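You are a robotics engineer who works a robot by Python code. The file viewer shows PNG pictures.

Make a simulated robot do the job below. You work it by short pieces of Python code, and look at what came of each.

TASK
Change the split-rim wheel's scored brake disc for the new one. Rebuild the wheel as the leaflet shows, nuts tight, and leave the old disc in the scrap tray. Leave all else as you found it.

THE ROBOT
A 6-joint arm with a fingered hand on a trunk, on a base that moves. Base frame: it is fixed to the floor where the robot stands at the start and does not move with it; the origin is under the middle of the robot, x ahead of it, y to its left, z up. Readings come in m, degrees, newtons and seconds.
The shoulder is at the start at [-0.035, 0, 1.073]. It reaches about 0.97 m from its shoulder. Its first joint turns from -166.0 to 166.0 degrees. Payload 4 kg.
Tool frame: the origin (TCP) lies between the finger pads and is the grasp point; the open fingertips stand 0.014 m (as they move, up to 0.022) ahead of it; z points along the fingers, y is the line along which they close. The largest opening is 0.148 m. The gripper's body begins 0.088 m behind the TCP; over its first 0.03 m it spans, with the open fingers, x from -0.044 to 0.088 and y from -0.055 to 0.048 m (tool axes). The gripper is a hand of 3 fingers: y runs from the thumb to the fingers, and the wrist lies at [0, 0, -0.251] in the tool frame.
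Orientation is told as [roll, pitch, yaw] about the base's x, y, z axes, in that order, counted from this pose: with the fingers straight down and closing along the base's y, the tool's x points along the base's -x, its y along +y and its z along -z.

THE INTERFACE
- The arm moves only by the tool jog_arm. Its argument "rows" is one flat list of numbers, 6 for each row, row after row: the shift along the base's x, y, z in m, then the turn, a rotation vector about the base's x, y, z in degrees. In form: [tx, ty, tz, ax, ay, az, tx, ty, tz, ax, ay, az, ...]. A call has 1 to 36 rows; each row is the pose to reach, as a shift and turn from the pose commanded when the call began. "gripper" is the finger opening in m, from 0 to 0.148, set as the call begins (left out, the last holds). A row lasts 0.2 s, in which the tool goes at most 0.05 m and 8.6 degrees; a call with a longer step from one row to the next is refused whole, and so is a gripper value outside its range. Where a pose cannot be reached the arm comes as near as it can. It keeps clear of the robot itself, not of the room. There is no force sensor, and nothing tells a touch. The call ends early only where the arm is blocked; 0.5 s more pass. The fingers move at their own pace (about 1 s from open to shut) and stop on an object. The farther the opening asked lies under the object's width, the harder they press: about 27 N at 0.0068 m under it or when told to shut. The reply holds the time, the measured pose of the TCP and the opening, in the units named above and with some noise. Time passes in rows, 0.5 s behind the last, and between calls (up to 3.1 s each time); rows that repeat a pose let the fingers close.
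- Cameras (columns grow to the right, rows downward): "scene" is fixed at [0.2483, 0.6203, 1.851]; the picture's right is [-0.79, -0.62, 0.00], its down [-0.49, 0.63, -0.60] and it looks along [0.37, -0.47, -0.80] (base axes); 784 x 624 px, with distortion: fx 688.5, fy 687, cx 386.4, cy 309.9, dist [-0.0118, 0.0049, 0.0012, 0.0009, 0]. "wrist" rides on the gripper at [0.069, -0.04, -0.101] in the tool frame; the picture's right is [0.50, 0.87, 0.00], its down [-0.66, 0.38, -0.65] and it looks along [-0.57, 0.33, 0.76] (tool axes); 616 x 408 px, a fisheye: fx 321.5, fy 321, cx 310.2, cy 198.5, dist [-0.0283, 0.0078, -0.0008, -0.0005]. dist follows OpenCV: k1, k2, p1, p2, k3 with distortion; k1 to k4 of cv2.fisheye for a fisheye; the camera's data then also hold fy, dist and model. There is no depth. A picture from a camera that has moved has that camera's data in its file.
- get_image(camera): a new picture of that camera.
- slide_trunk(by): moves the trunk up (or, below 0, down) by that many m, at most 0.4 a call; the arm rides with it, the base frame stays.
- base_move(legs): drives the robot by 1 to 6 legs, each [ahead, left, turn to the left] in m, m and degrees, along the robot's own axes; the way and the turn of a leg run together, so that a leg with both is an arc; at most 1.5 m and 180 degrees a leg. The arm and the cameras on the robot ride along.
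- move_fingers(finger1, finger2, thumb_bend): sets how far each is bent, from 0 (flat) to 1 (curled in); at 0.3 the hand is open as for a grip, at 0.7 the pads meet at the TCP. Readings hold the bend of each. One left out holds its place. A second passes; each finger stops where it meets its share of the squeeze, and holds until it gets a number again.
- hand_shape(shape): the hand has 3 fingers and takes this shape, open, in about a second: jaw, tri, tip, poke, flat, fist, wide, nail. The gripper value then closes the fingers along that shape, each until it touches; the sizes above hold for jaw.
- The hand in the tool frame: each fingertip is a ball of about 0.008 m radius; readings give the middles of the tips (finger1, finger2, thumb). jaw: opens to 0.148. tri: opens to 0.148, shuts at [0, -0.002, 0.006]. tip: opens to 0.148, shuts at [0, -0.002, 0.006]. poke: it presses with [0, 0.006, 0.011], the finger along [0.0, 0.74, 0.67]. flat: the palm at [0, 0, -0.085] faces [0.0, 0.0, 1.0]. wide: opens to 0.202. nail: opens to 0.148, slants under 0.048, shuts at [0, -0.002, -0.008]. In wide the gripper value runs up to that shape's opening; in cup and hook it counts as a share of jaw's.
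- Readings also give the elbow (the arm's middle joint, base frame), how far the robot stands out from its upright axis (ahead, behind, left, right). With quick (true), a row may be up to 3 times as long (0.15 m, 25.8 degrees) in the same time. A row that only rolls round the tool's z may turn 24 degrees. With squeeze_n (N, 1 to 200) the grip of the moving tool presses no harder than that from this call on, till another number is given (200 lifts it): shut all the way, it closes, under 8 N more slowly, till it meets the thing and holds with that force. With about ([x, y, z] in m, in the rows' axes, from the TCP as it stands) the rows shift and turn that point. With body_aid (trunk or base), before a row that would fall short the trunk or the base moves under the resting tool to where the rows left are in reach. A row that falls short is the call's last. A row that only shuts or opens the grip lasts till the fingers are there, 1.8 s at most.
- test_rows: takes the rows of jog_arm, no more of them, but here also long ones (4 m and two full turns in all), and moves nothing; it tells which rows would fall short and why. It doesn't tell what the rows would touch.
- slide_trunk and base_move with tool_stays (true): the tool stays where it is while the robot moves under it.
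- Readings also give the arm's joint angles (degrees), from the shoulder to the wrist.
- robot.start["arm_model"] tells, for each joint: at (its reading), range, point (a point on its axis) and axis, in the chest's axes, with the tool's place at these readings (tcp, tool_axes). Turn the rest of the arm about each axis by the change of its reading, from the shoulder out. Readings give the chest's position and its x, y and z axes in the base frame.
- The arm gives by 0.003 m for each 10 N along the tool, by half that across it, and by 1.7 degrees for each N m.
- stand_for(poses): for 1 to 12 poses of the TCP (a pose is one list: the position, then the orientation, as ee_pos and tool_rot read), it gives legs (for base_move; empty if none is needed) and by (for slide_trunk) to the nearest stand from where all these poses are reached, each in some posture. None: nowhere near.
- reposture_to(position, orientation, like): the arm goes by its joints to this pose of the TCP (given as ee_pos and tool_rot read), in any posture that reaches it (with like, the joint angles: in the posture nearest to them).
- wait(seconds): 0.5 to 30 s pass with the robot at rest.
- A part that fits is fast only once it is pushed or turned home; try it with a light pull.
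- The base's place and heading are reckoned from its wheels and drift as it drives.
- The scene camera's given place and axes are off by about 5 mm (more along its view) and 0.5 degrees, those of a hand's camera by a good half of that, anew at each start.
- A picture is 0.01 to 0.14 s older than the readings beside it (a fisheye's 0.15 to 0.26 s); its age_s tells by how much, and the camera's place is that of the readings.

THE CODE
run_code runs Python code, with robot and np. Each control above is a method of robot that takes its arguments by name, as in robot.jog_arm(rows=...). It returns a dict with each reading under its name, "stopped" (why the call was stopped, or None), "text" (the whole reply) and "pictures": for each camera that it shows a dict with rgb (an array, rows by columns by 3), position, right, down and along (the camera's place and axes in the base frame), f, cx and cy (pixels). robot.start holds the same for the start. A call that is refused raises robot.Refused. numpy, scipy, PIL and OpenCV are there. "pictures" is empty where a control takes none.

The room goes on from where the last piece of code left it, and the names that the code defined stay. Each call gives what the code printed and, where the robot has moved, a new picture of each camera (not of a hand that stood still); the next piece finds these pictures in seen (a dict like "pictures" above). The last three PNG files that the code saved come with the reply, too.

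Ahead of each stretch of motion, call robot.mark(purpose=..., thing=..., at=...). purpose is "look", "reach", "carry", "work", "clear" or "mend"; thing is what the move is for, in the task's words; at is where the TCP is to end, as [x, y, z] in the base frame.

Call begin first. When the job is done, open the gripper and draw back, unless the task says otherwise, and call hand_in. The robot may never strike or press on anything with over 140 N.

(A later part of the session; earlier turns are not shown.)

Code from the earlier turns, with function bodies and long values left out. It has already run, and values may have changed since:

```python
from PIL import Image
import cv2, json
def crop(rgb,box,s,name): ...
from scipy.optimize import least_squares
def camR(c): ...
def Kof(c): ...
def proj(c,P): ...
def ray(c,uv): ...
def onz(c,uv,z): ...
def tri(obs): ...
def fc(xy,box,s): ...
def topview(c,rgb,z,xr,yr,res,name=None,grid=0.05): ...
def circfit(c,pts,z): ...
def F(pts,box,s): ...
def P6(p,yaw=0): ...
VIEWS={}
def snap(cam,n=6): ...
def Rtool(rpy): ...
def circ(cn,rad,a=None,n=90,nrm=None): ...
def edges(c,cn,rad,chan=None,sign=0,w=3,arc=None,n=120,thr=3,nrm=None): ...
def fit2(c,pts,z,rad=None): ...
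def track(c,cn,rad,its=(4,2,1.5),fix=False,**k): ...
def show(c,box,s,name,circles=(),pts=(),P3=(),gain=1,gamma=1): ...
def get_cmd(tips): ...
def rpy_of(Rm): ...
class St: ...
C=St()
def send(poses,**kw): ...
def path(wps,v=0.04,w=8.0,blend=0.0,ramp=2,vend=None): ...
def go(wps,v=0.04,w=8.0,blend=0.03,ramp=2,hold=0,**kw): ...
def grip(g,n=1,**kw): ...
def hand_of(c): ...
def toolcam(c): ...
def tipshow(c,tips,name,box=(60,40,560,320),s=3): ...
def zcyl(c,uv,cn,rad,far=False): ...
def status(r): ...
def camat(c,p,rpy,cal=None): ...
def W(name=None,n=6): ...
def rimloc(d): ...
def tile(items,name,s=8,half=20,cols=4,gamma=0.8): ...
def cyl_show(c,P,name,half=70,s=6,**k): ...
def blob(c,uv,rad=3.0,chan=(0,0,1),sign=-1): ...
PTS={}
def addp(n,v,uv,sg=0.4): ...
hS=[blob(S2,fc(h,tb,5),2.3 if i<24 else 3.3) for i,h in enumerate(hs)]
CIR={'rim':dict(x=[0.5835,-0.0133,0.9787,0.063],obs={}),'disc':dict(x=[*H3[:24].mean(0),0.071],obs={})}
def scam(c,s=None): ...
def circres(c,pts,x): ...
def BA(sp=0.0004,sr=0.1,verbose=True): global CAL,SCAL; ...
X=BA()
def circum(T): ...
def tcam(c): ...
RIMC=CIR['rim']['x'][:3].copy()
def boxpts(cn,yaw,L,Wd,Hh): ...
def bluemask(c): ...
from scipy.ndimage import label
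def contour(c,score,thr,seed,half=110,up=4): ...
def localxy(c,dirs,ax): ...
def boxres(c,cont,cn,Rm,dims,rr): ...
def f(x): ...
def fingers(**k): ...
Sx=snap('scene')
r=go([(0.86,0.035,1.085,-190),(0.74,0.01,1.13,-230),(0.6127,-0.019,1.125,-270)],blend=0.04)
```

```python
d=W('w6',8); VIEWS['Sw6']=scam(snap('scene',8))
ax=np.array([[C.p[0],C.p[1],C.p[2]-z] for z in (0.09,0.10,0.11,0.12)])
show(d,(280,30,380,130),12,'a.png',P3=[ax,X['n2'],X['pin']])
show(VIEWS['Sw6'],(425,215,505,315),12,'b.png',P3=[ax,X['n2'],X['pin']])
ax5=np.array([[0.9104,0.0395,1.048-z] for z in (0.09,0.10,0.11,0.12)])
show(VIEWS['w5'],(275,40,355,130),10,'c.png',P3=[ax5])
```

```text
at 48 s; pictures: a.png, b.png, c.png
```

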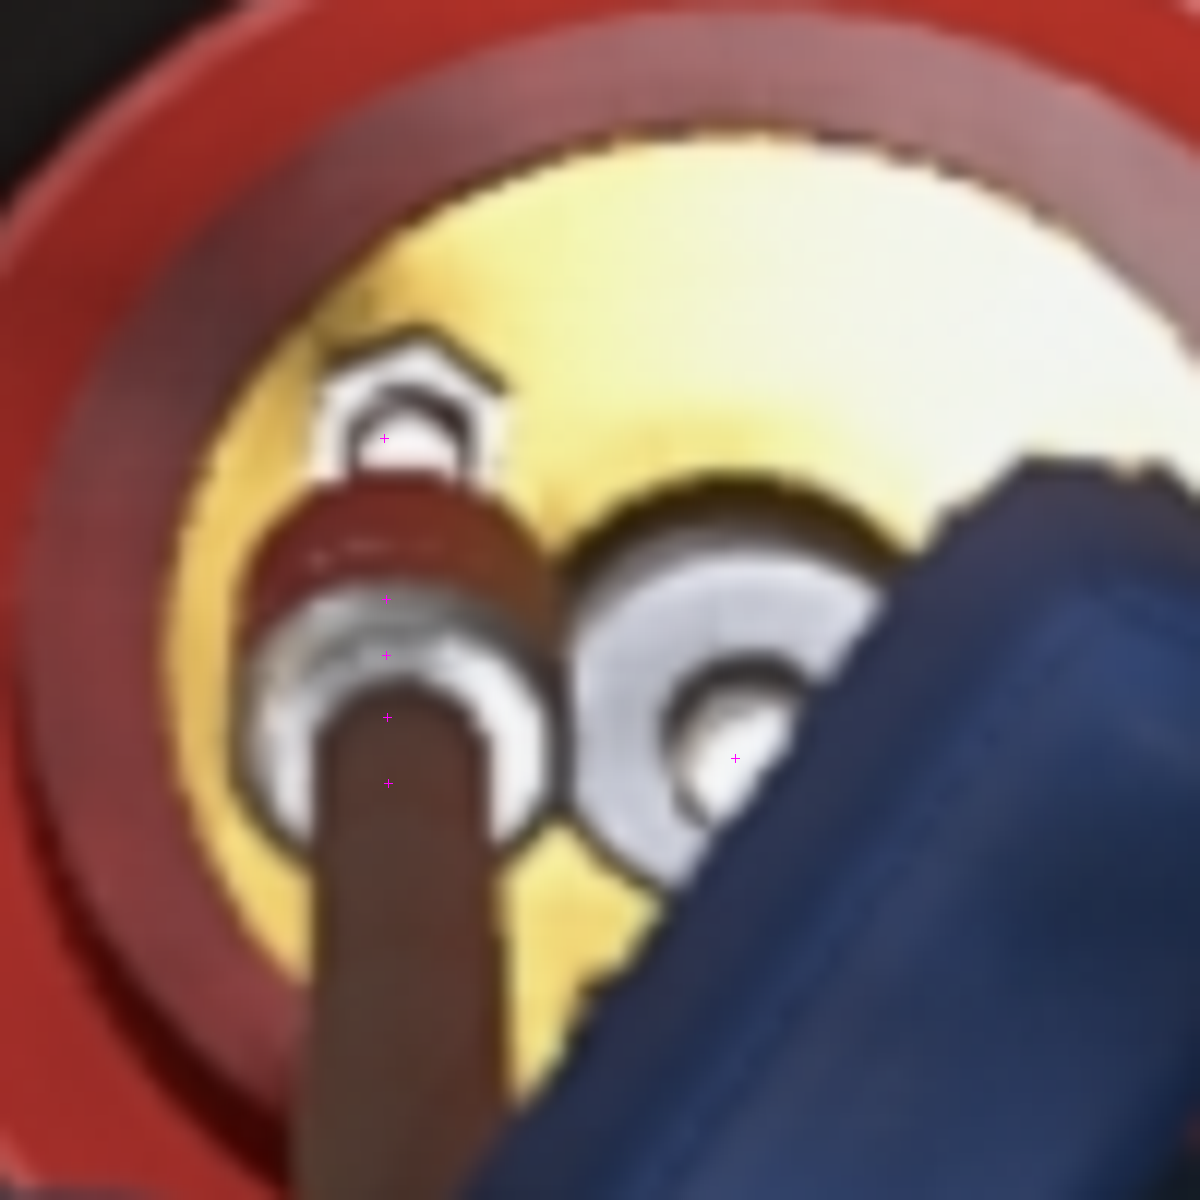

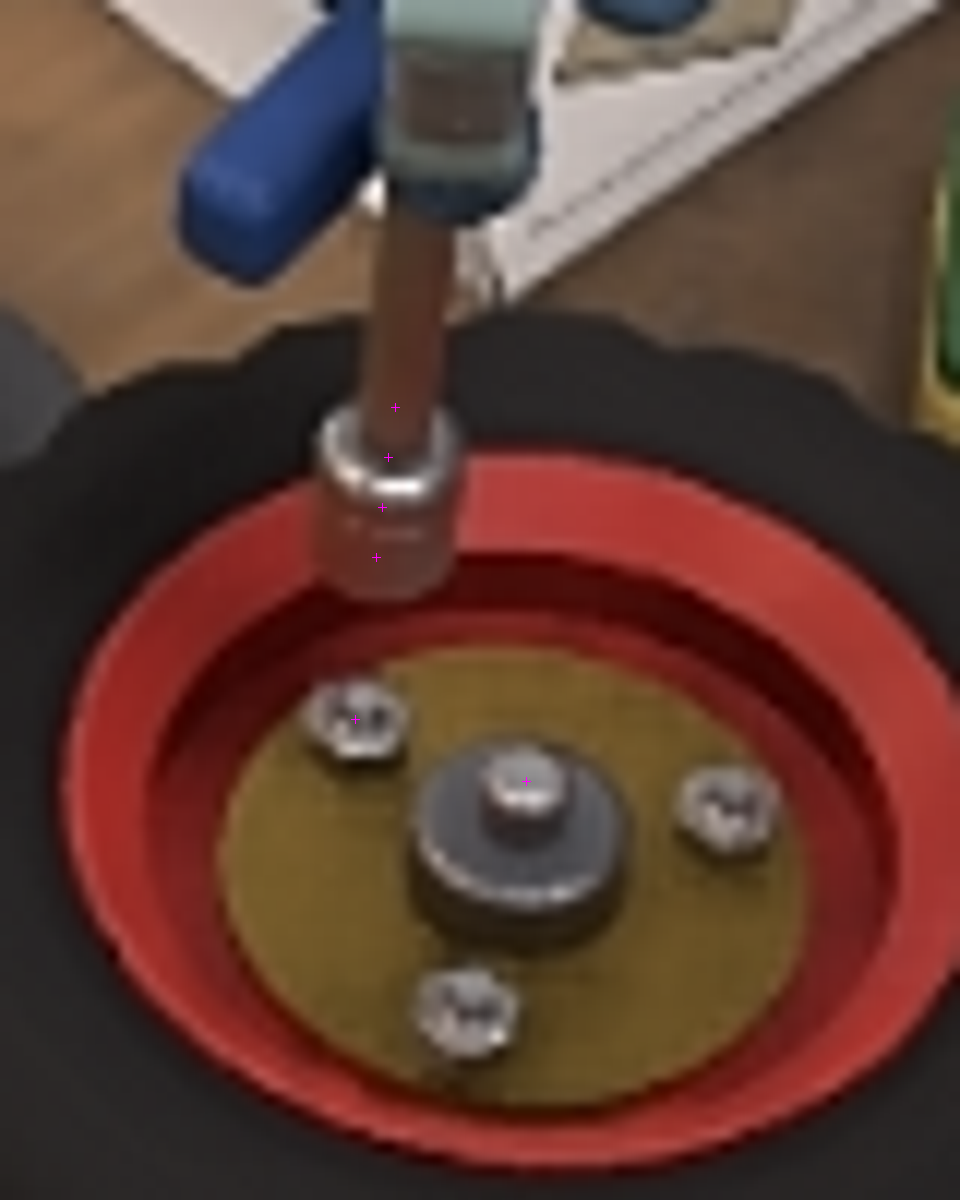

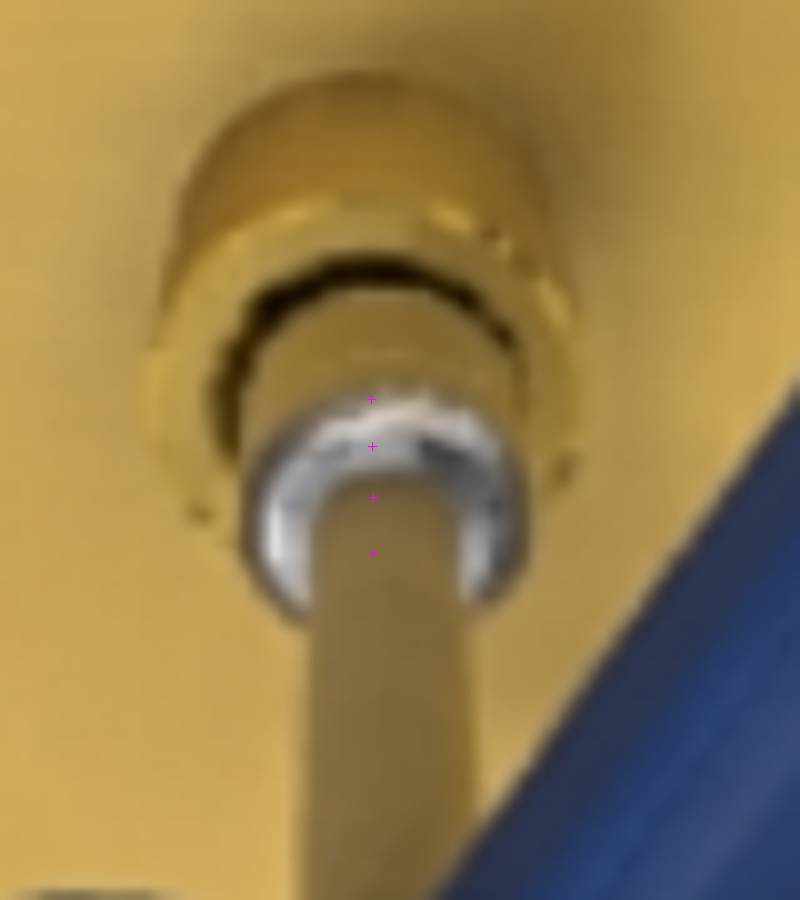

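```python
def add_disc(v,tol=3.0):
    c=VIEWS[v]; n=0
    for i in range(27):
        k='h%d'%i
        P=X[k] if k in X else onz(VIEWS['S'],hS[i],X['h25'][2])[0]
        q=proj(c,P)[0]; D=np.linalg.norm(P-c['position']); rad=max(2.3,c['f']*(0.0022 if i<24 else 0.0045)/D+1.3)
        if not(6<q[0]<610 and 6<q[1]<402): continue
        b=blob(c,q,rad)
        if b is not None and np.linalg.norm(b-q)<tol: addp(k,v,b,0.35); n+=1
    return n
print([add_disc(v) for v in ('w1','w2','w5','w6','v1')])
for v in ('w6',):
    pv,cn,rad,md,n=track(VIEWS[v],RIMC,0.0626,its=(5,3,1.5),chan=(1,0,0),sign=-1,thr=8); CIR['rim']['obs'][v]=pv[::2]; print(v,cn,rad,md,n)
b6=(280,30)
addp('n2','w6',fc((410,455),b6,12),0.5); addp('pin','w6',fc((755,762),b6,12),0.7)
PTS['sheet'].pop('S',None)
X=BA(); RIMC=CIR['rim']['x'][:3].copy()
for k in ('pin','n1','n2','n3'): print(k,X[k],np.linalg.norm((X[k]-RIMC)[:2]),np.degrees(np.arctan2(*(X[k]-RIMC)[1::-1])))
Sw=scam(VIEWS['Sw6']); d=VIEWS['w6']
print('socket top',tri([(d,fc((400,750),b6,12)),(Sw,fc((391,447),(425,215),12))]))
print('hex',onz(d,F([(422,342),(505,398),(322,380)],b6,12),0.968)-X['n2'])
```

```text
[14, 15, 0, 26, 3]
w6 [ 0.581  -0.0148  0.9806] 0.06260901578818526 4.0470813277737605e-05 82
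S pts rms 0.18 []
c1 pts rms 0.34 []
c2 pts rms 0.18 []
v0 pts rms 0.19 []
v1 pts rms 0.53 [('sheet', [1.5, 0.3])]
v4 pts rms 0.22 []
w1 pts rms 0.16 []
w2 pts rms 0.08 []
w6 pts rms 0.2 []
rim v0 0.09; rim v1 0.14; rim v4 0.1; rim c1 0.15; rim w1 0.23; rim S 0.09; rim w6 0.06; 
c1 [ 0.1   0.39 -0.39] [ 0.03  0.02 -0.02]
c2 [-0.04 -0.09  0.06] [-0.02 -0.   -0.02]
v0 [-0.15  0.37  0.44] [ 0.24 -0.14 -0.12]
v1 [-0.51  0.18  0.43] [-0.06 -0.02  0.25]
v4 [ 0.43 -0.42 -0.69] [ 0.02 -0.02 -0.01]
w1 [-0.34 -0.19  0.01] [-0.01 -0.09  0.12]
w2 [0.12 0.09 0.  ] [-0.02 -0.01 -0.18]
w6 [ 0.2  -0.03  0.34] [ 0.05 -0.11 -0.  ]
CAL [-2.1  -1.36 -0.06] [ 0.06 -0.37  0.56] sd [0.45 0.44 2.97] [0.09 0.09 0.1 ]
SCAL [ 0.9  5.4 -3.3] [-0.05  0.17  0.19]
rim [ 0.5823 -0.0147  0.9803  0.0627]
pin [ 0.5826 -0.0151  0.9832] 0.00042369518350171613 -47.52208570855938
n1 [0.5711 0.0137 0.9705] 0.03053199816262278 111.46313005552715
n2 [ 0.6118 -0.0188  0.9707] 0.029807062902316772 -7.775550038891246
n3 [ 0.5634 -0.0389  0.9699] 0.03065344879601262 -128.0966835552215
socket top (array([ 0.6123, -0.0187,  1.0271]), [array([0.6, 0. ]), array([-0.3, -0. ])])
hex [[ 0.0031 -0.0069 -0.0027]
 [-0.0039 -0.0063 -0.0027]
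 [ 0.0075 -0.001  -0.0027]]
at 48 s; pictures: none, as the robot has not moved
```

```python
NUT={k:RIMC[:2]+0.03*np.array([np.cos(np.radians(a)),np.sin(np.radians(a))]) for k,a in (('A',-8.1),('B',111.9),('C',-128.1))}
print(NUT)
robot.mark(purpose='work',thing='wheel nut',at=[*map(float,NUT['A']),1.08])
r=go([(*NUT['A'],1.092,-276)],v=0.02)
```

```text
{'A': array([ 0.612, -0.019]), 'B': array([0.5711, 0.0131]), 'C': array([ 0.5638, -0.0383])}
t 49.5 cmd [ 0.612 -0.019  1.092] [   0.    0. -276.] | cam err mm [-0.4  1.3 -0.4] deg [0.16 0.05 0.1 ] rd [-1.1 -0.6 -1. ] | w 0.0165 [0.61, 0.61, 0.7] j7 156.9
at 49 s; pictures: scene, wrist
```

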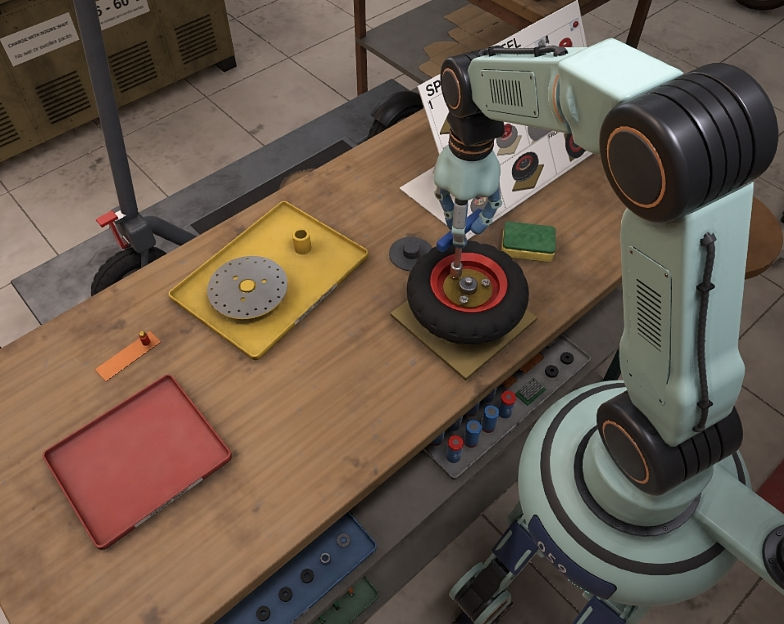

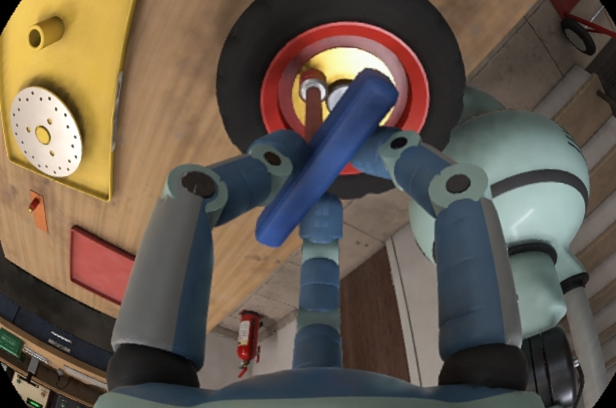

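```python
def look(name=None,P=None,hw=40,hs=32,extra=(),circles=(),gamma=0.85):
    d=W(name); s=scam(snap('scene')); d['S']=s
    P=np.r_[C.p[:2],0.972] if P is None else np.array(P,float)
    out=[]
    for c,h in ((d,hw),(s,hs)):
        u=proj(c,P)[0]; u0=np.int32(np.round(u)); sc=720/(2*h)
        show(c,(u0[0]-h,u0[1]-h,u0[0]+h,u0[1]+h),sc,'tmp.jpg',P3=extra,circles=circles,gamma=gamma); out.append(np.array(Image.open('tmp.jpg').resize((720,720))))
    Image.fromarray(np.hstack(out)).save('look.png'); return d
def rimloc(d,z=None):
    pv,cn,rad,md,n=track(d,RIMC,0.0627,its=(9,4,1.5),chan=(1,0,0),sign=-1,thr=8); d['rim']=pv
    f=lambda x:np.linalg.norm(onz(d,pv,x[2])[:,:2]-x[:2],axis=1)-0.0627
    q=least_squares(f,RIMC,loss='cauchy',f_scale=1e-4); print('rim seen',q.x,'hand off (mm)',((RIMC-q.x)*1e3).round(1),'res',np.median(abs(q.fun)).round(5),n); return q.x
d=look('a1',circles=[((*NUT['A'],1.092-0.117),0.0093)],extra=[[(*NUT['A'],1.092-0.098)],[(*NUT['A'],0.9707)]]); rimloc(d)
```

```text
rim seen [ 0.5826 -0.014   0.9788] hand off (mm) [-0.3 -0.7  1.5] res 7e-05 85
at 49 s; pictures: look.png
```

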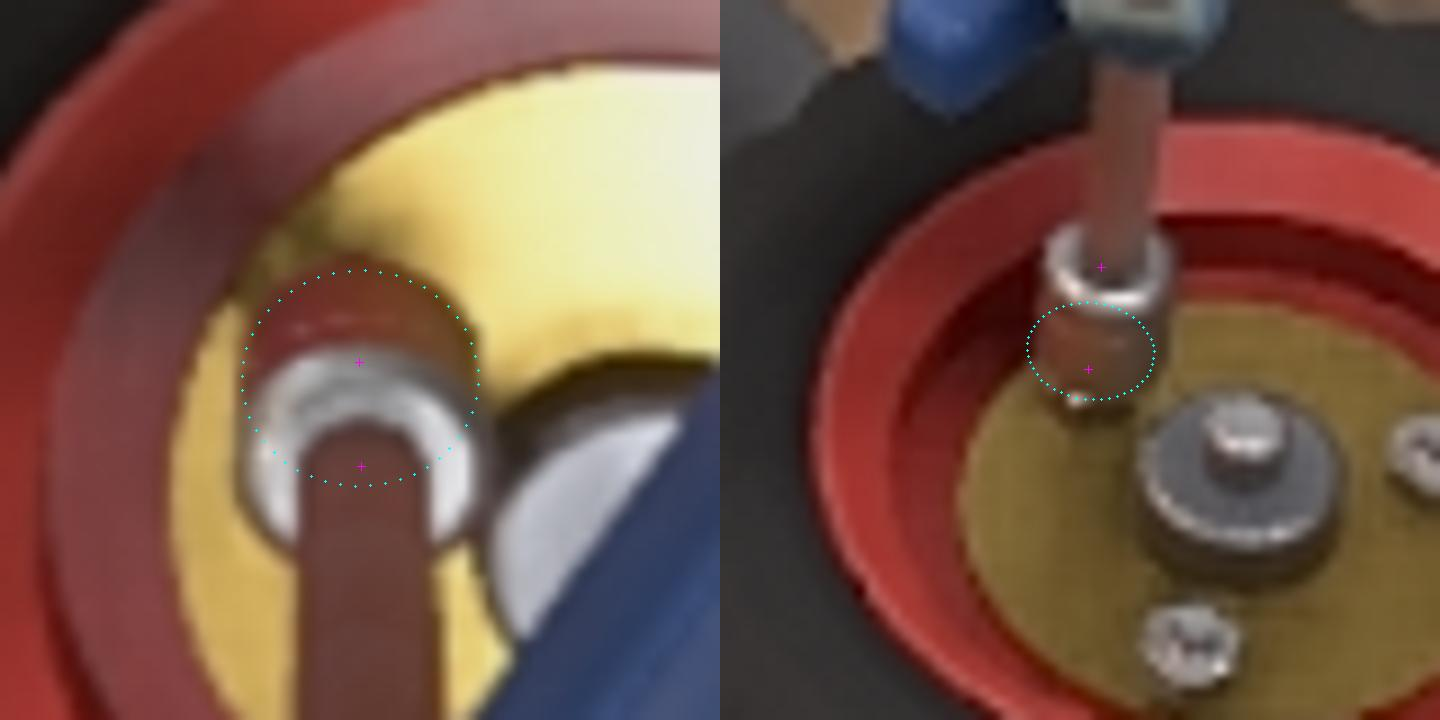

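```python
r=go([(0.6122,-0.0183,1.089,-276),(0.6122,-0.0183,1.0795,-276)],v=0.005,blend=0); print(r['fingertips'])
```

```text
t 50.6 cmd [ 0.6122 -0.0183  1.0795] [   0.    0. -276.] | cam err mm [1.5 0.2 1.1] deg [ 0.04 -0.    0.03] rd [ 0.  -0.2  2.3] | w 0.0166 [0.61, 0.61, 0.7] j7 157.0 
[[0.0168, 0.0151, 0.0095], [-0.0183, 0.0146, 0.009], [-0.0013, -0.0115, 0.0078]]
at 51 s; pictures: scene, wrist
```

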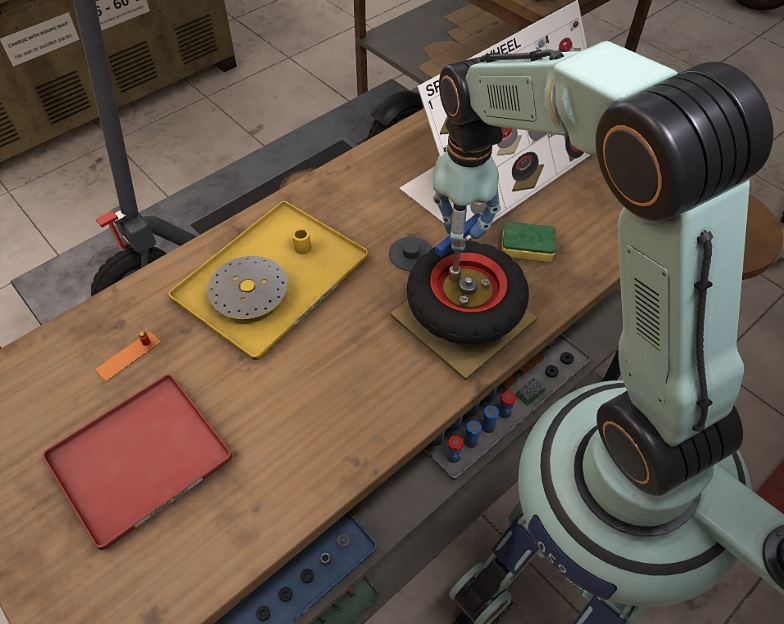

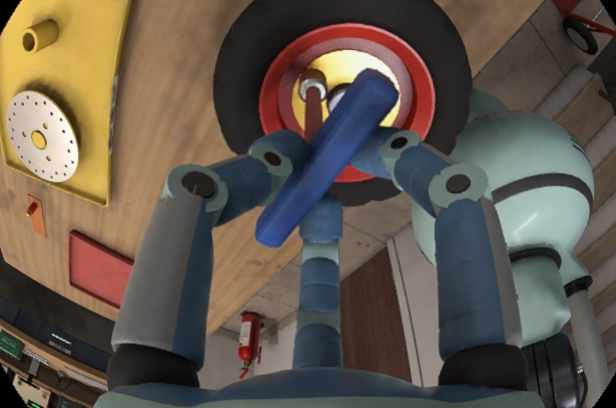

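```python
d=look('a2',circles=[((*NUT['A'],0.9615),0.0093)],extra=[[(*NUT['A'],1.0795-0.098)]]); rimloc(d)
```

```text
rim seen [ 0.5825 -0.0142  0.9772] hand off (mm) [-0.2 -0.5  3.1] res 8e-05 88
at 51 s; pictures: look.png
```

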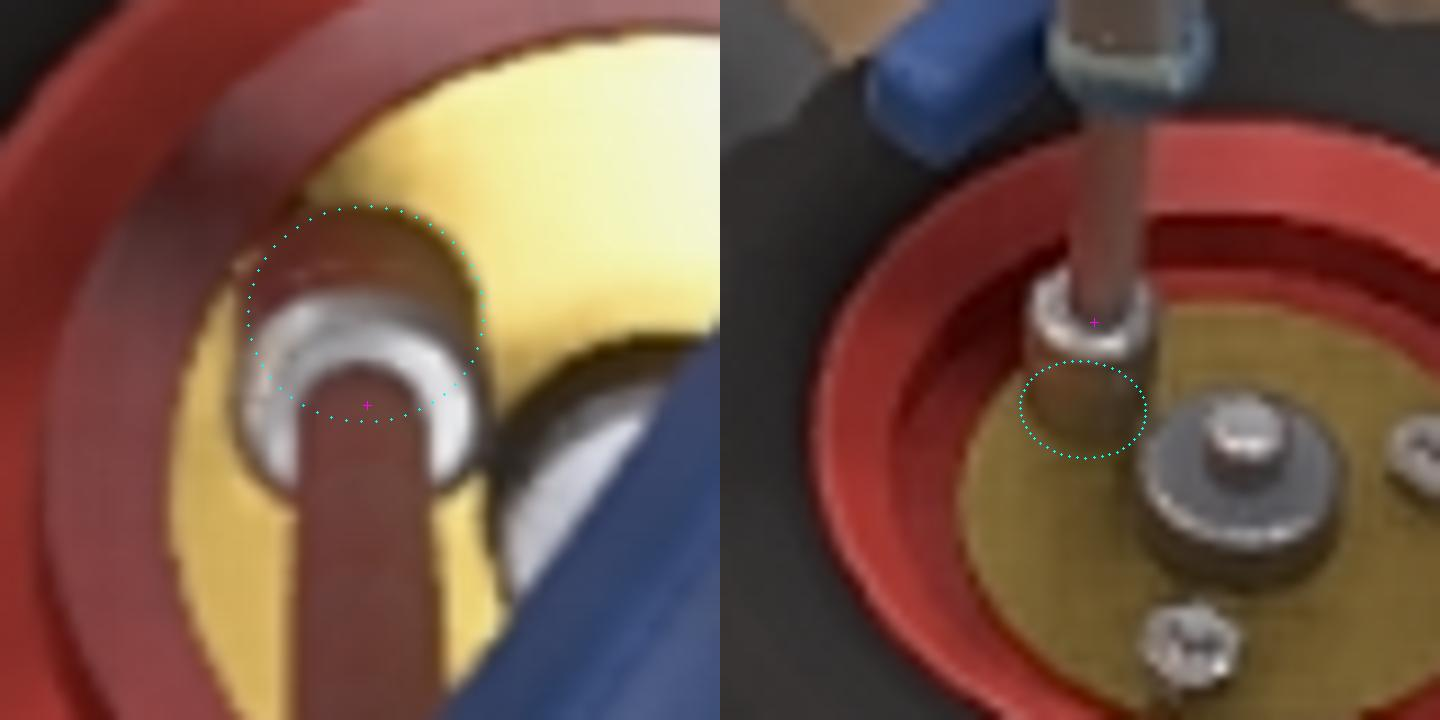

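```python
CIR['ring']=dict(x=np.r_[RIMC[:2],0.963,0.042],obs={})
for v in ('w6','S'):
    c=VIEWS[v]
    pv,cn,rad,md,n=track(c,np.r_[RIMC[:2],0.963],0.042,its=(3,2,1.5),chan=(0,1,0),sign=-1,thr=4); print(v,cn,rad,md,n)
    f=lambda x:np.linalg.norm(onz(c,pv,x[0])[:,:2]-RIMC[:2],axis=1)-x[1]
    q=least_squares(f,[0.963,0.042],loss='cauchy',f_scale=1e-4); print('ring z,r',q.x,np.median(abs(q.fun)))
c=VIEWS['S']; b=(420,240)
print('spindle top',zcyl(c,fc((585,607),b,12),RIMC,0.014),'foot',zcyl(c,fc((580,655),b,12),RIMC,0.014))
print(fit2(c,F([(470,535),(582,440),(690,535),(585,612)],b,12),0.974))
print('nut top',[onz(c,fc(p,b,12),z)[0] for p in ((527,710),) for z in (0.967,0.97)])
```

```text
w6 [ 0.5818 -0.0144  0.963 ] 0.0407324830487909 8.488391634980247e-05 67
ring z,r [0.9643 0.0405] 9.139448078544776e-05
S [ 0.5827 -0.0159  0.963 ] 0.0402992626328917 0.00011667125662168792 99
ring z,r [0.9644 0.0402] 0.00017300541212617038
spindle top 0.9737041950234389 foot 0.9631835097228516
(array([ 0.5824, -0.0147,  0.0151]), np.float64(3.5342842303737014e-05), 4)
nut top [array([0.5724, 0.0112, 0.967 ]), array([0.5713, 0.0133, 0.97  ])]
at 51 s; pictures: none, as the robot has not moved
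```

```python
def handle(d):
    """handle pose in the tool frame (x flipped), from its outline"""
    t=tcam(d); im=d['rgb'].astype(float); sc=(im[...,2]-im[...,1])-0.6*(im[...,1]-im[...,0])
    return t,sc
r=go([(0.6122,-0.0185,1.0805,-236)],w=8); print(r['fingertips'])
```

```text
t 52.2 cmd [ 0.6122 -0.0185  1.0805] [   0.    0. -236.] | cam err mm [-0.1 -0.6  1.7] deg [-0.1   0.02 -0.09] rd [ 0.3 -0.3  1.3] | w 0.0173 [0.62, 0.61, 0.7] j7 117.0 
[[0.0138, 0.0181, 0.0094], [-0.0188, 0.0121, 0.0091], [0.0, -0.0108, 0.0082]]
at 52 s; pictures: scene, wrist
```

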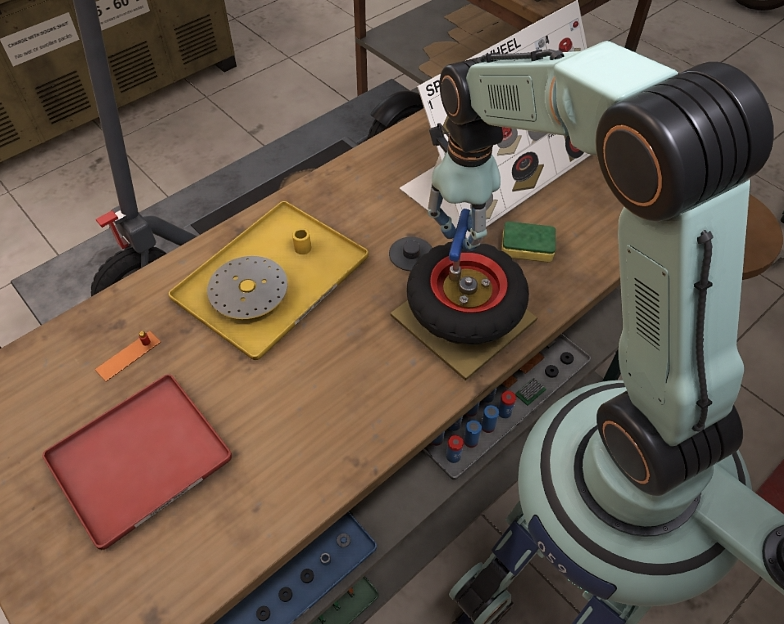

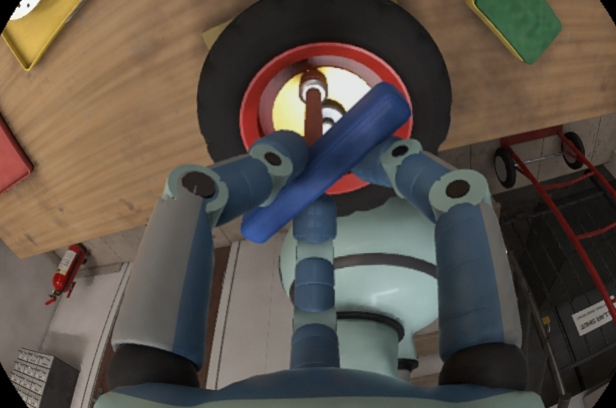

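```python
def handle(d,show_=False):
    t=tcam(d); im=d['rgb'].astype(float); sc=(im[...,2]+4)/(im[...,1]+4)
    m=(cv2.GaussianBlur(sc.astype(np.float32),(0,0),0.8)>1.42).astype(np.uint8); m[:40]=0; m[290:]=0; m[:,:170]=0; m[:,470:]=0
    m=cv2.morphologyEx(m,cv2.MORPH_OPEN,np.ones((7,7),np.uint8))
    L,n=label(m); k=np.argmax(np.bincount(L.ravel())[1:])+1; ys,xs=np.nonzero(L==k)
    P=onz(t,np.c_[xs,ys],-0.009)[:,:2]; cn=P.mean(0); u=np.linalg.svd(P-cn,full_matrices=False)[2][0]; u*=np.sign(u[0])
    s=(P-cn)@u; 
    mid=cn+u*(s.min()+s.max())/2
    print('handle: angle %.1f'%np.degrees(np.arctan2(u[1],u[0])),'centre mm',(mid*1e3).round(1),'len',round((s.max()-s.min())*1e3,1))
    if show_: Image.fromarray((L==k).astype(np.uint8)*255).save('m.png')
    return np.degrees(np.arctan2(u[1],u[0]))
handle(VIEWS['w2']);handle(VIEWS['w6']);handle(VIEWS['a2']);d=W('a3');handle(d)
r=go([(0.6122,-0.0187,1.081,34)],w=22); print(r['fingertips'])
```

```text
handle: angle 1.2 centre mm [3.  0.6] len 105.5
handle: angle 0.5 centre mm [2.7 1.6] len 102.2
handle: angle 0.7 centre mm [3.2 1.6] len 101.8
handle: angle -9.1 centre mm [4.  1.9] len 103.0
t 55.5 cmd [ 0.6122 -0.0187  1.081 ] [ 0.  0. 34.] | cam err mm [0.1 0.9 0.4] deg [0.06 0.12 0.67] rd [-0.2  0.3  1. ] | w 0.0169 [0.62, 0.61, 0.7] j7 -153.7 
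[[0.0147, 0.0169, 0.0087], [-0.0183, 0.0129, 0.0085], [0.0, -0.0108, 0.0082]]
at 55 s; pictures: scene, wrist
```

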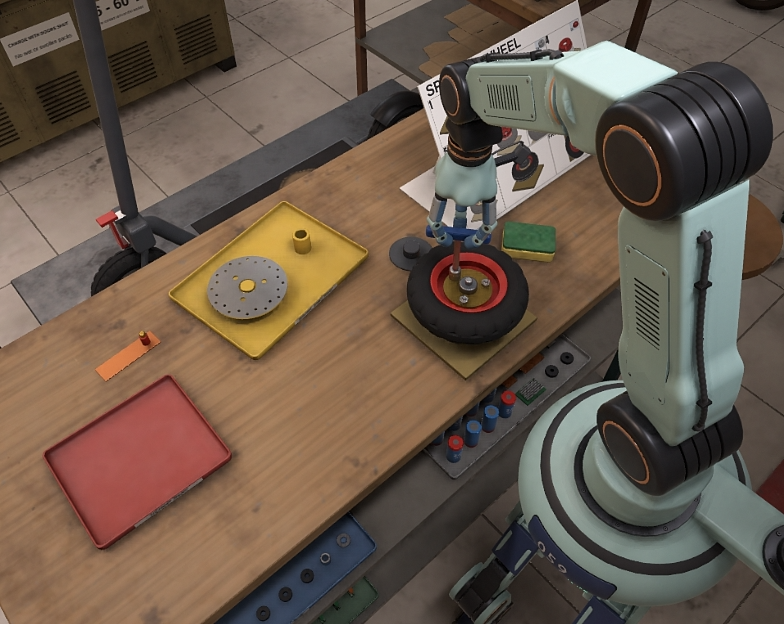

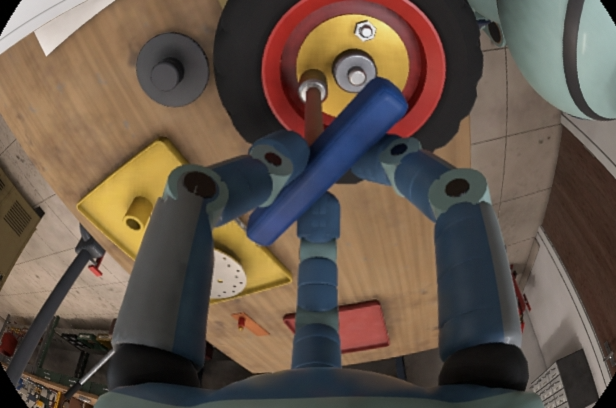

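```python
d=look('a4',circles=[((*NUT['A'],0.9643),0.0093)]); rimloc(d); handle(d)
```

```text
rim seen [ 0.5819 -0.0155  0.9787] hand off (mm) [0.4 0.8 1.6] res 9e-05 70
handle: angle -5.4 centre mm [3.  2.2] len 101.8
at 55 s; pictures: look.png
```

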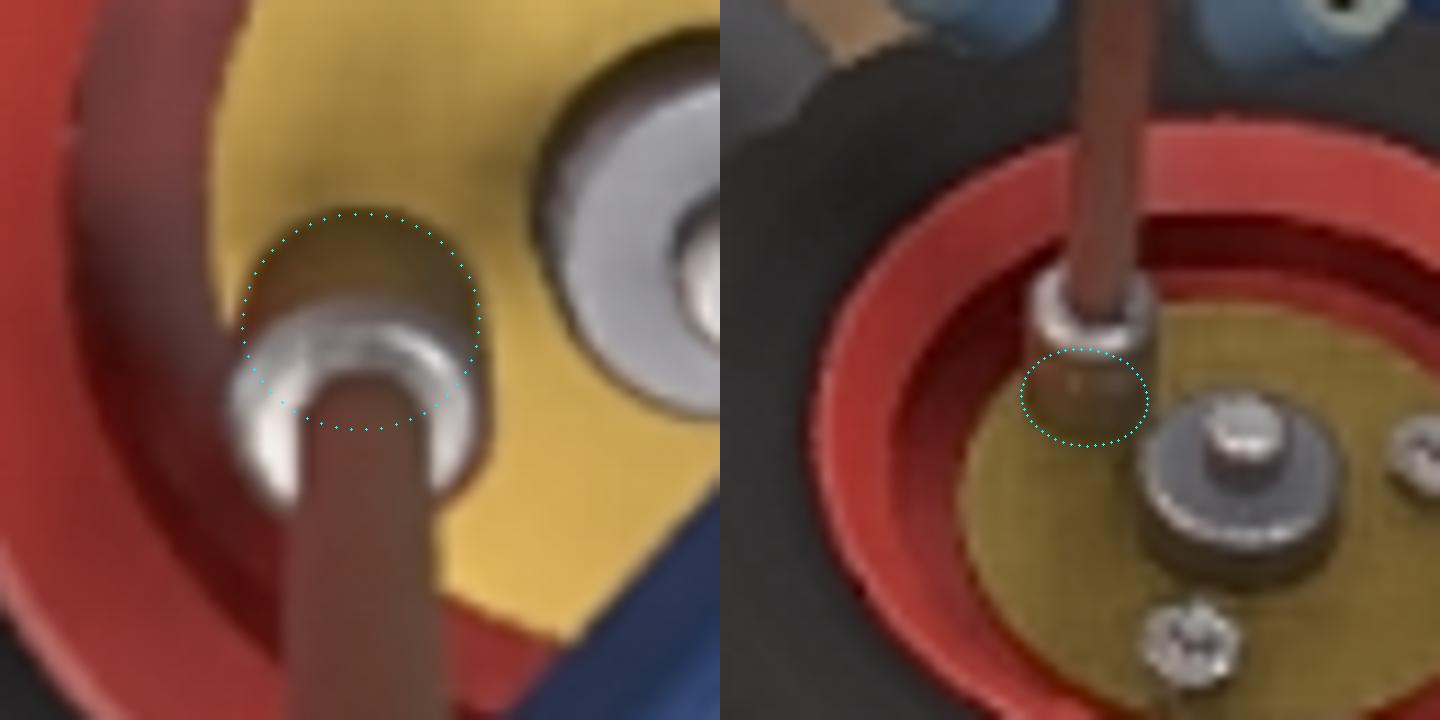

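```python
def rowsz(xy,zs,yaws): return [(np.array([xy[0],xy[1],z]),np.array([0,0,y],float)) for z,y in zip(zs,yaws)]
r=go([(0.6122,-0.0187,1.098,34)],v=0.008); print(r['fingertips'])
d=look('a5',circles=[((*NUT['A'],0.9643),0.0093)]); handle(d)
```

```text
t 56.6 cmd [ 0.6122 -0.0187  1.098 ] [ 0.  0. 34.] | cam err mm [ 1.4  0.8 -0.7] deg [ 0.13 -0.01  0.29] rd [-0.7  0.1 -0.6] | w 0.0166 [0.62, 0.61, 0.7] j7 -153.1 
[[0.0149, 0.0162, 0.0096], [-0.0183, 0.0141, 0.0094], [0.0, -0.0108, 0.0082]]
handle: angle -3.7 centre mm [3. 2.] len 102.1
at 57 s; pictures: scene, wrist, look.png
```

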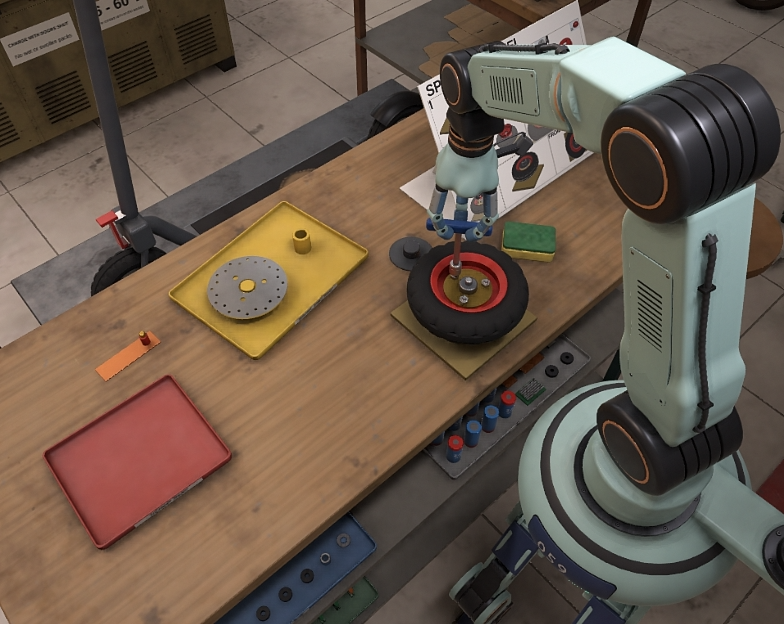

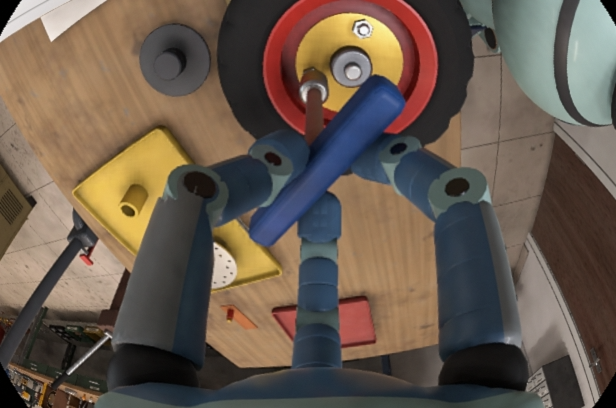

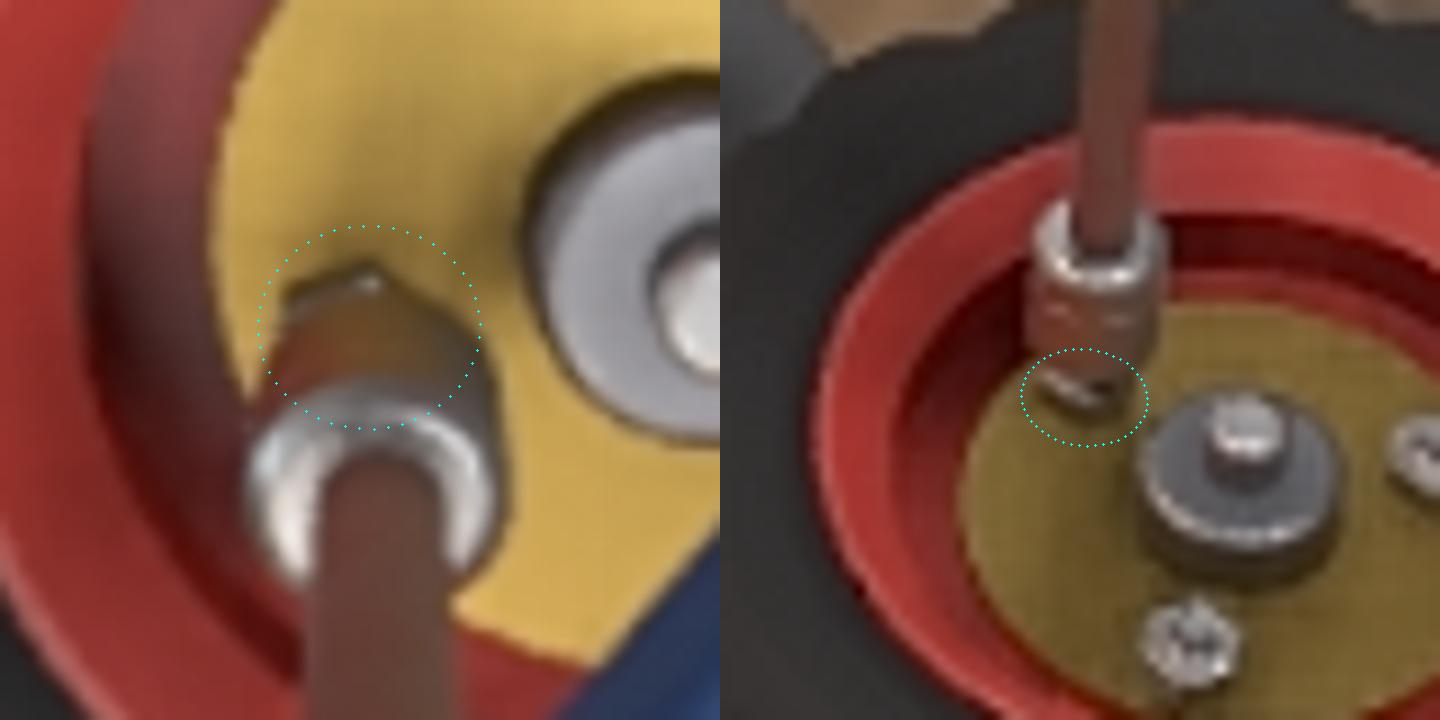

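```python
def seg(p0,y0,p1,y1,v=0.01,w=23,ramp=2):
    sv=(C.p,C.rpy); C.p=np.array(p0,float); C.rpy=np.array([0,0,y0],float)
    try: return path([(*p1,y1)],v=v,w=w,ramp=ramp)
    finally: C.p,C.rpy=sv
def chain(steps):
    out=[]; p,y=C.p.copy(),C.rpy[2]
    for st in steps:
        p1=np.array(st[:3],float); y1=st[3]; k=st[4] if len(st)>4 else {}
        if np.linalg.norm(p1-p)<1e-9 and abs(y1-y)<1e-9: out+=[(p1,np.array([0,0,y1],float))]
        else: out+=seg(p,y,p1,y1,**k)
        p,y=p1,y1
    return out
def run(ps,**kw):
    while ps:
        r=send(ps[:36],**kw); ps=ps[36:]
    return r
a=(0.6122,-0.0187)
r=run(chain([(*a,1.098,-264),(*a,1.0815,-264,dict(v=0.007))])); 
d=W('a6'); handle(d)
```

```text
t 60.6 cmd [ 0.6122 -0.0187  1.0815] [   0.    0. -264.] | cam err mm [ 0.2 -1.1  0.6] deg [ 0.18 -0.19  0.22] rd [ 0.8 -1.4  0.6] | w 0.0159 [0.62, 0.61, 0.7] j7 144.7 
handle: angle -3.9 centre mm [3.9 2. ] len 102.9
at 61 s; pictures: scene, wrist
```

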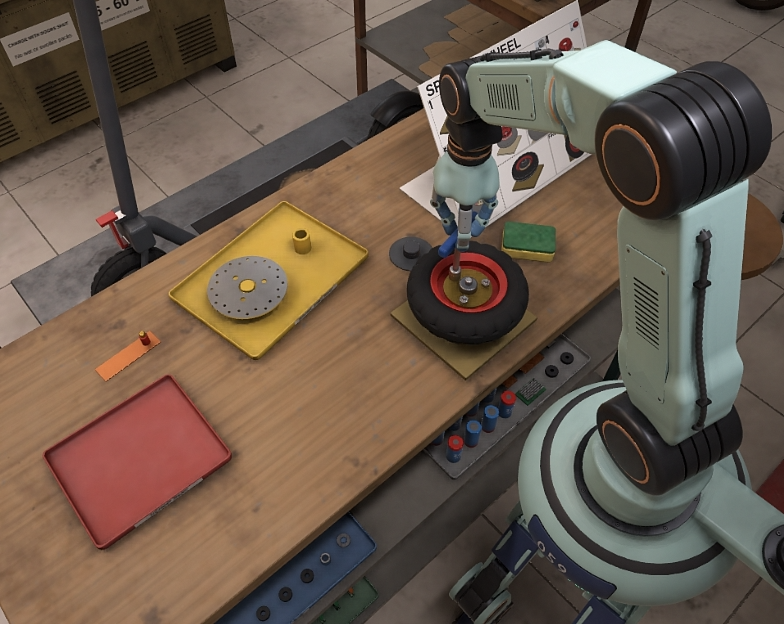

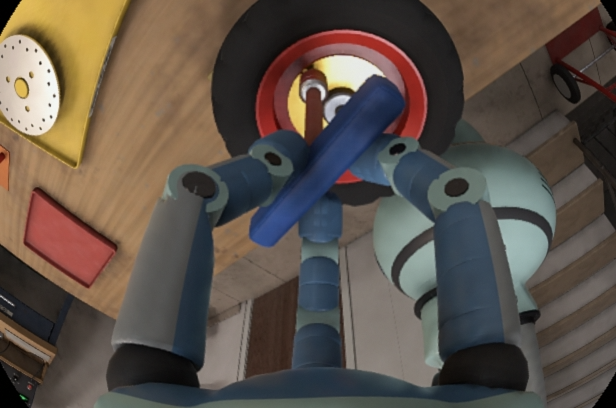

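```python
r=run(chain([(*a,1.0815,38)]))
r=run(chain([(*a,1.100,38,dict(v=0.008))]))
d=look('a7',circles=[((*NUT['A'],0.9643),0.0093)]); handle(d)
```

```text
t 63.9 cmd [ 0.6122 -0.0187  1.0815] [ 0.  0. 38.] | cam err mm [1.7 0.3 0.4] deg [-0.3   0.04  0.3 ] rd [ 0.4 -1.   1.1] | w 0.0158 [0.62, 0.62, 0.7] j7 -157.1 
t 65.0 cmd [ 0.6122 -0.0187  1.1   ] [ 0.  0. 38.] | cam err mm [ 0.8  0.4 -0.2] deg [0.16 0.06 0.02] rd [ 0.3 -0.5 -0.1] | w 0.0158 [0.62, 0.62, 0.7] j7 -157.0 
handle: angle -2.8 centre mm [2.9 1.7] len 102.4
at 65 s; pictures: scene, wrist, look.png
```

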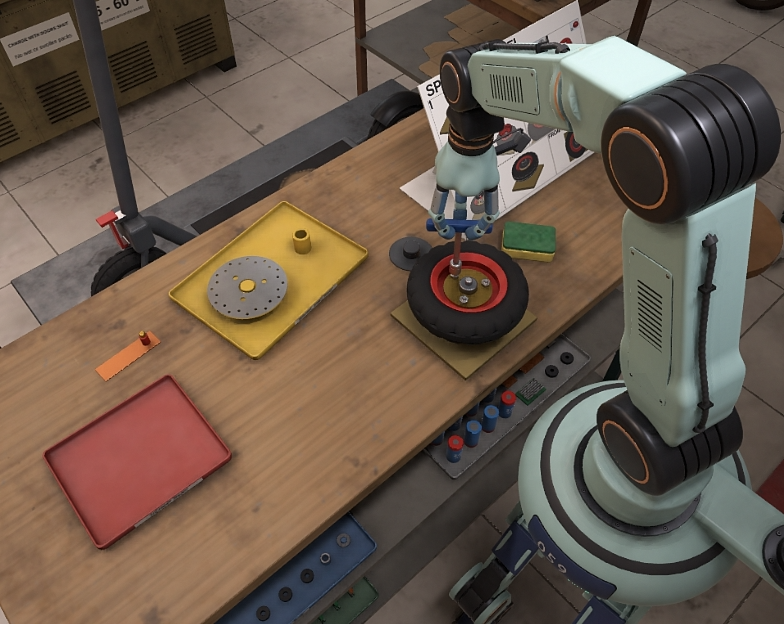

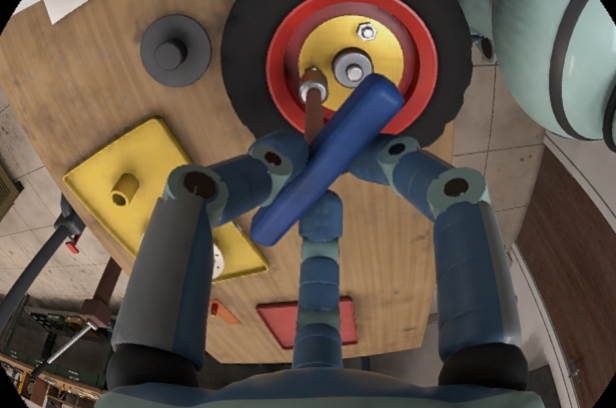

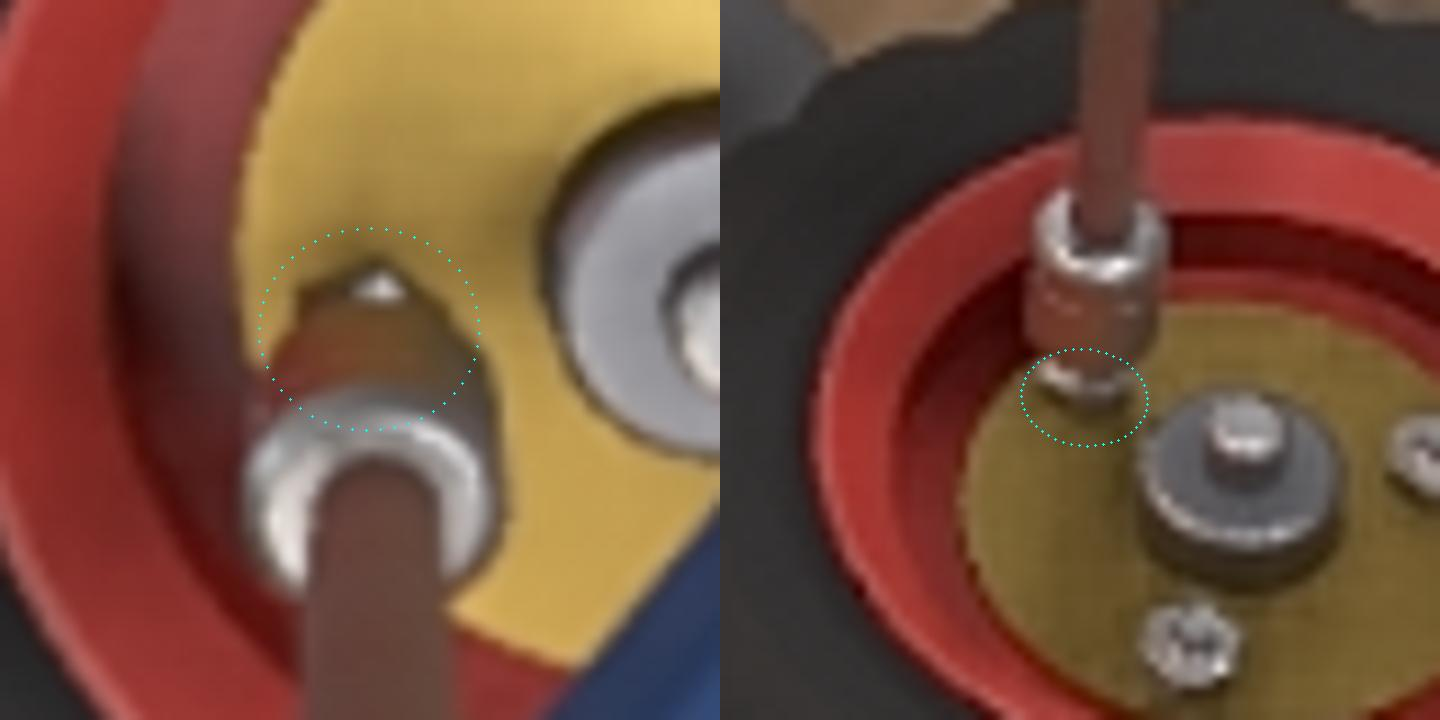

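```python
def fixview(d):
    x=rimloc(d); e_=dict(d); e_['position']=d['position']+(RIMC-x); return e_
it=[]
for v in ('a4','a5','a7'):
    c=fixview(VIEWS[v]); it.append((c,proj(c,(*NUT['C'],0.97))[0]))
for v in ('w6',):
    c=VIEWS[v]; it.append((c,proj(c,(*NUT['A'],0.97))[0]))
for k in 'ABC':
    c=VIEWS['w1']; it.append((c,proj(c,(*NUT[k],0.97))[0]))
c=VIEWS['a7']['S']; it.append((c,proj(c,(*NUT['C'],0.97))[0]))
for v in ('a1','a5','a7'):
    c=VIEWS[v]['S']; it.append((c,proj(c,(*NUT['A'],0.97))[0]))
c=scam(VIEWS['Sw6']); it.append((c,proj(c,(*NUT['A'],0.97))[0]))
tile(it,'t.png',s=14,half=13,gamma=1.1)
```

```text
rim seen [ 0.5819 -0.0155  0.9787] hand off (mm) [0.4 0.8 1.6] res 9e-05 70
rim seen [ 0.5832 -0.0152  0.9824] hand off (mm) [-0.9  0.4 -2.1] res 0.0001 73
rim seen [ 0.5822 -0.0145  0.9806] hand off (mm) [ 0.1 -0.2 -0.3] res 0.00011 74
at 65 s; pictures: t.png
```

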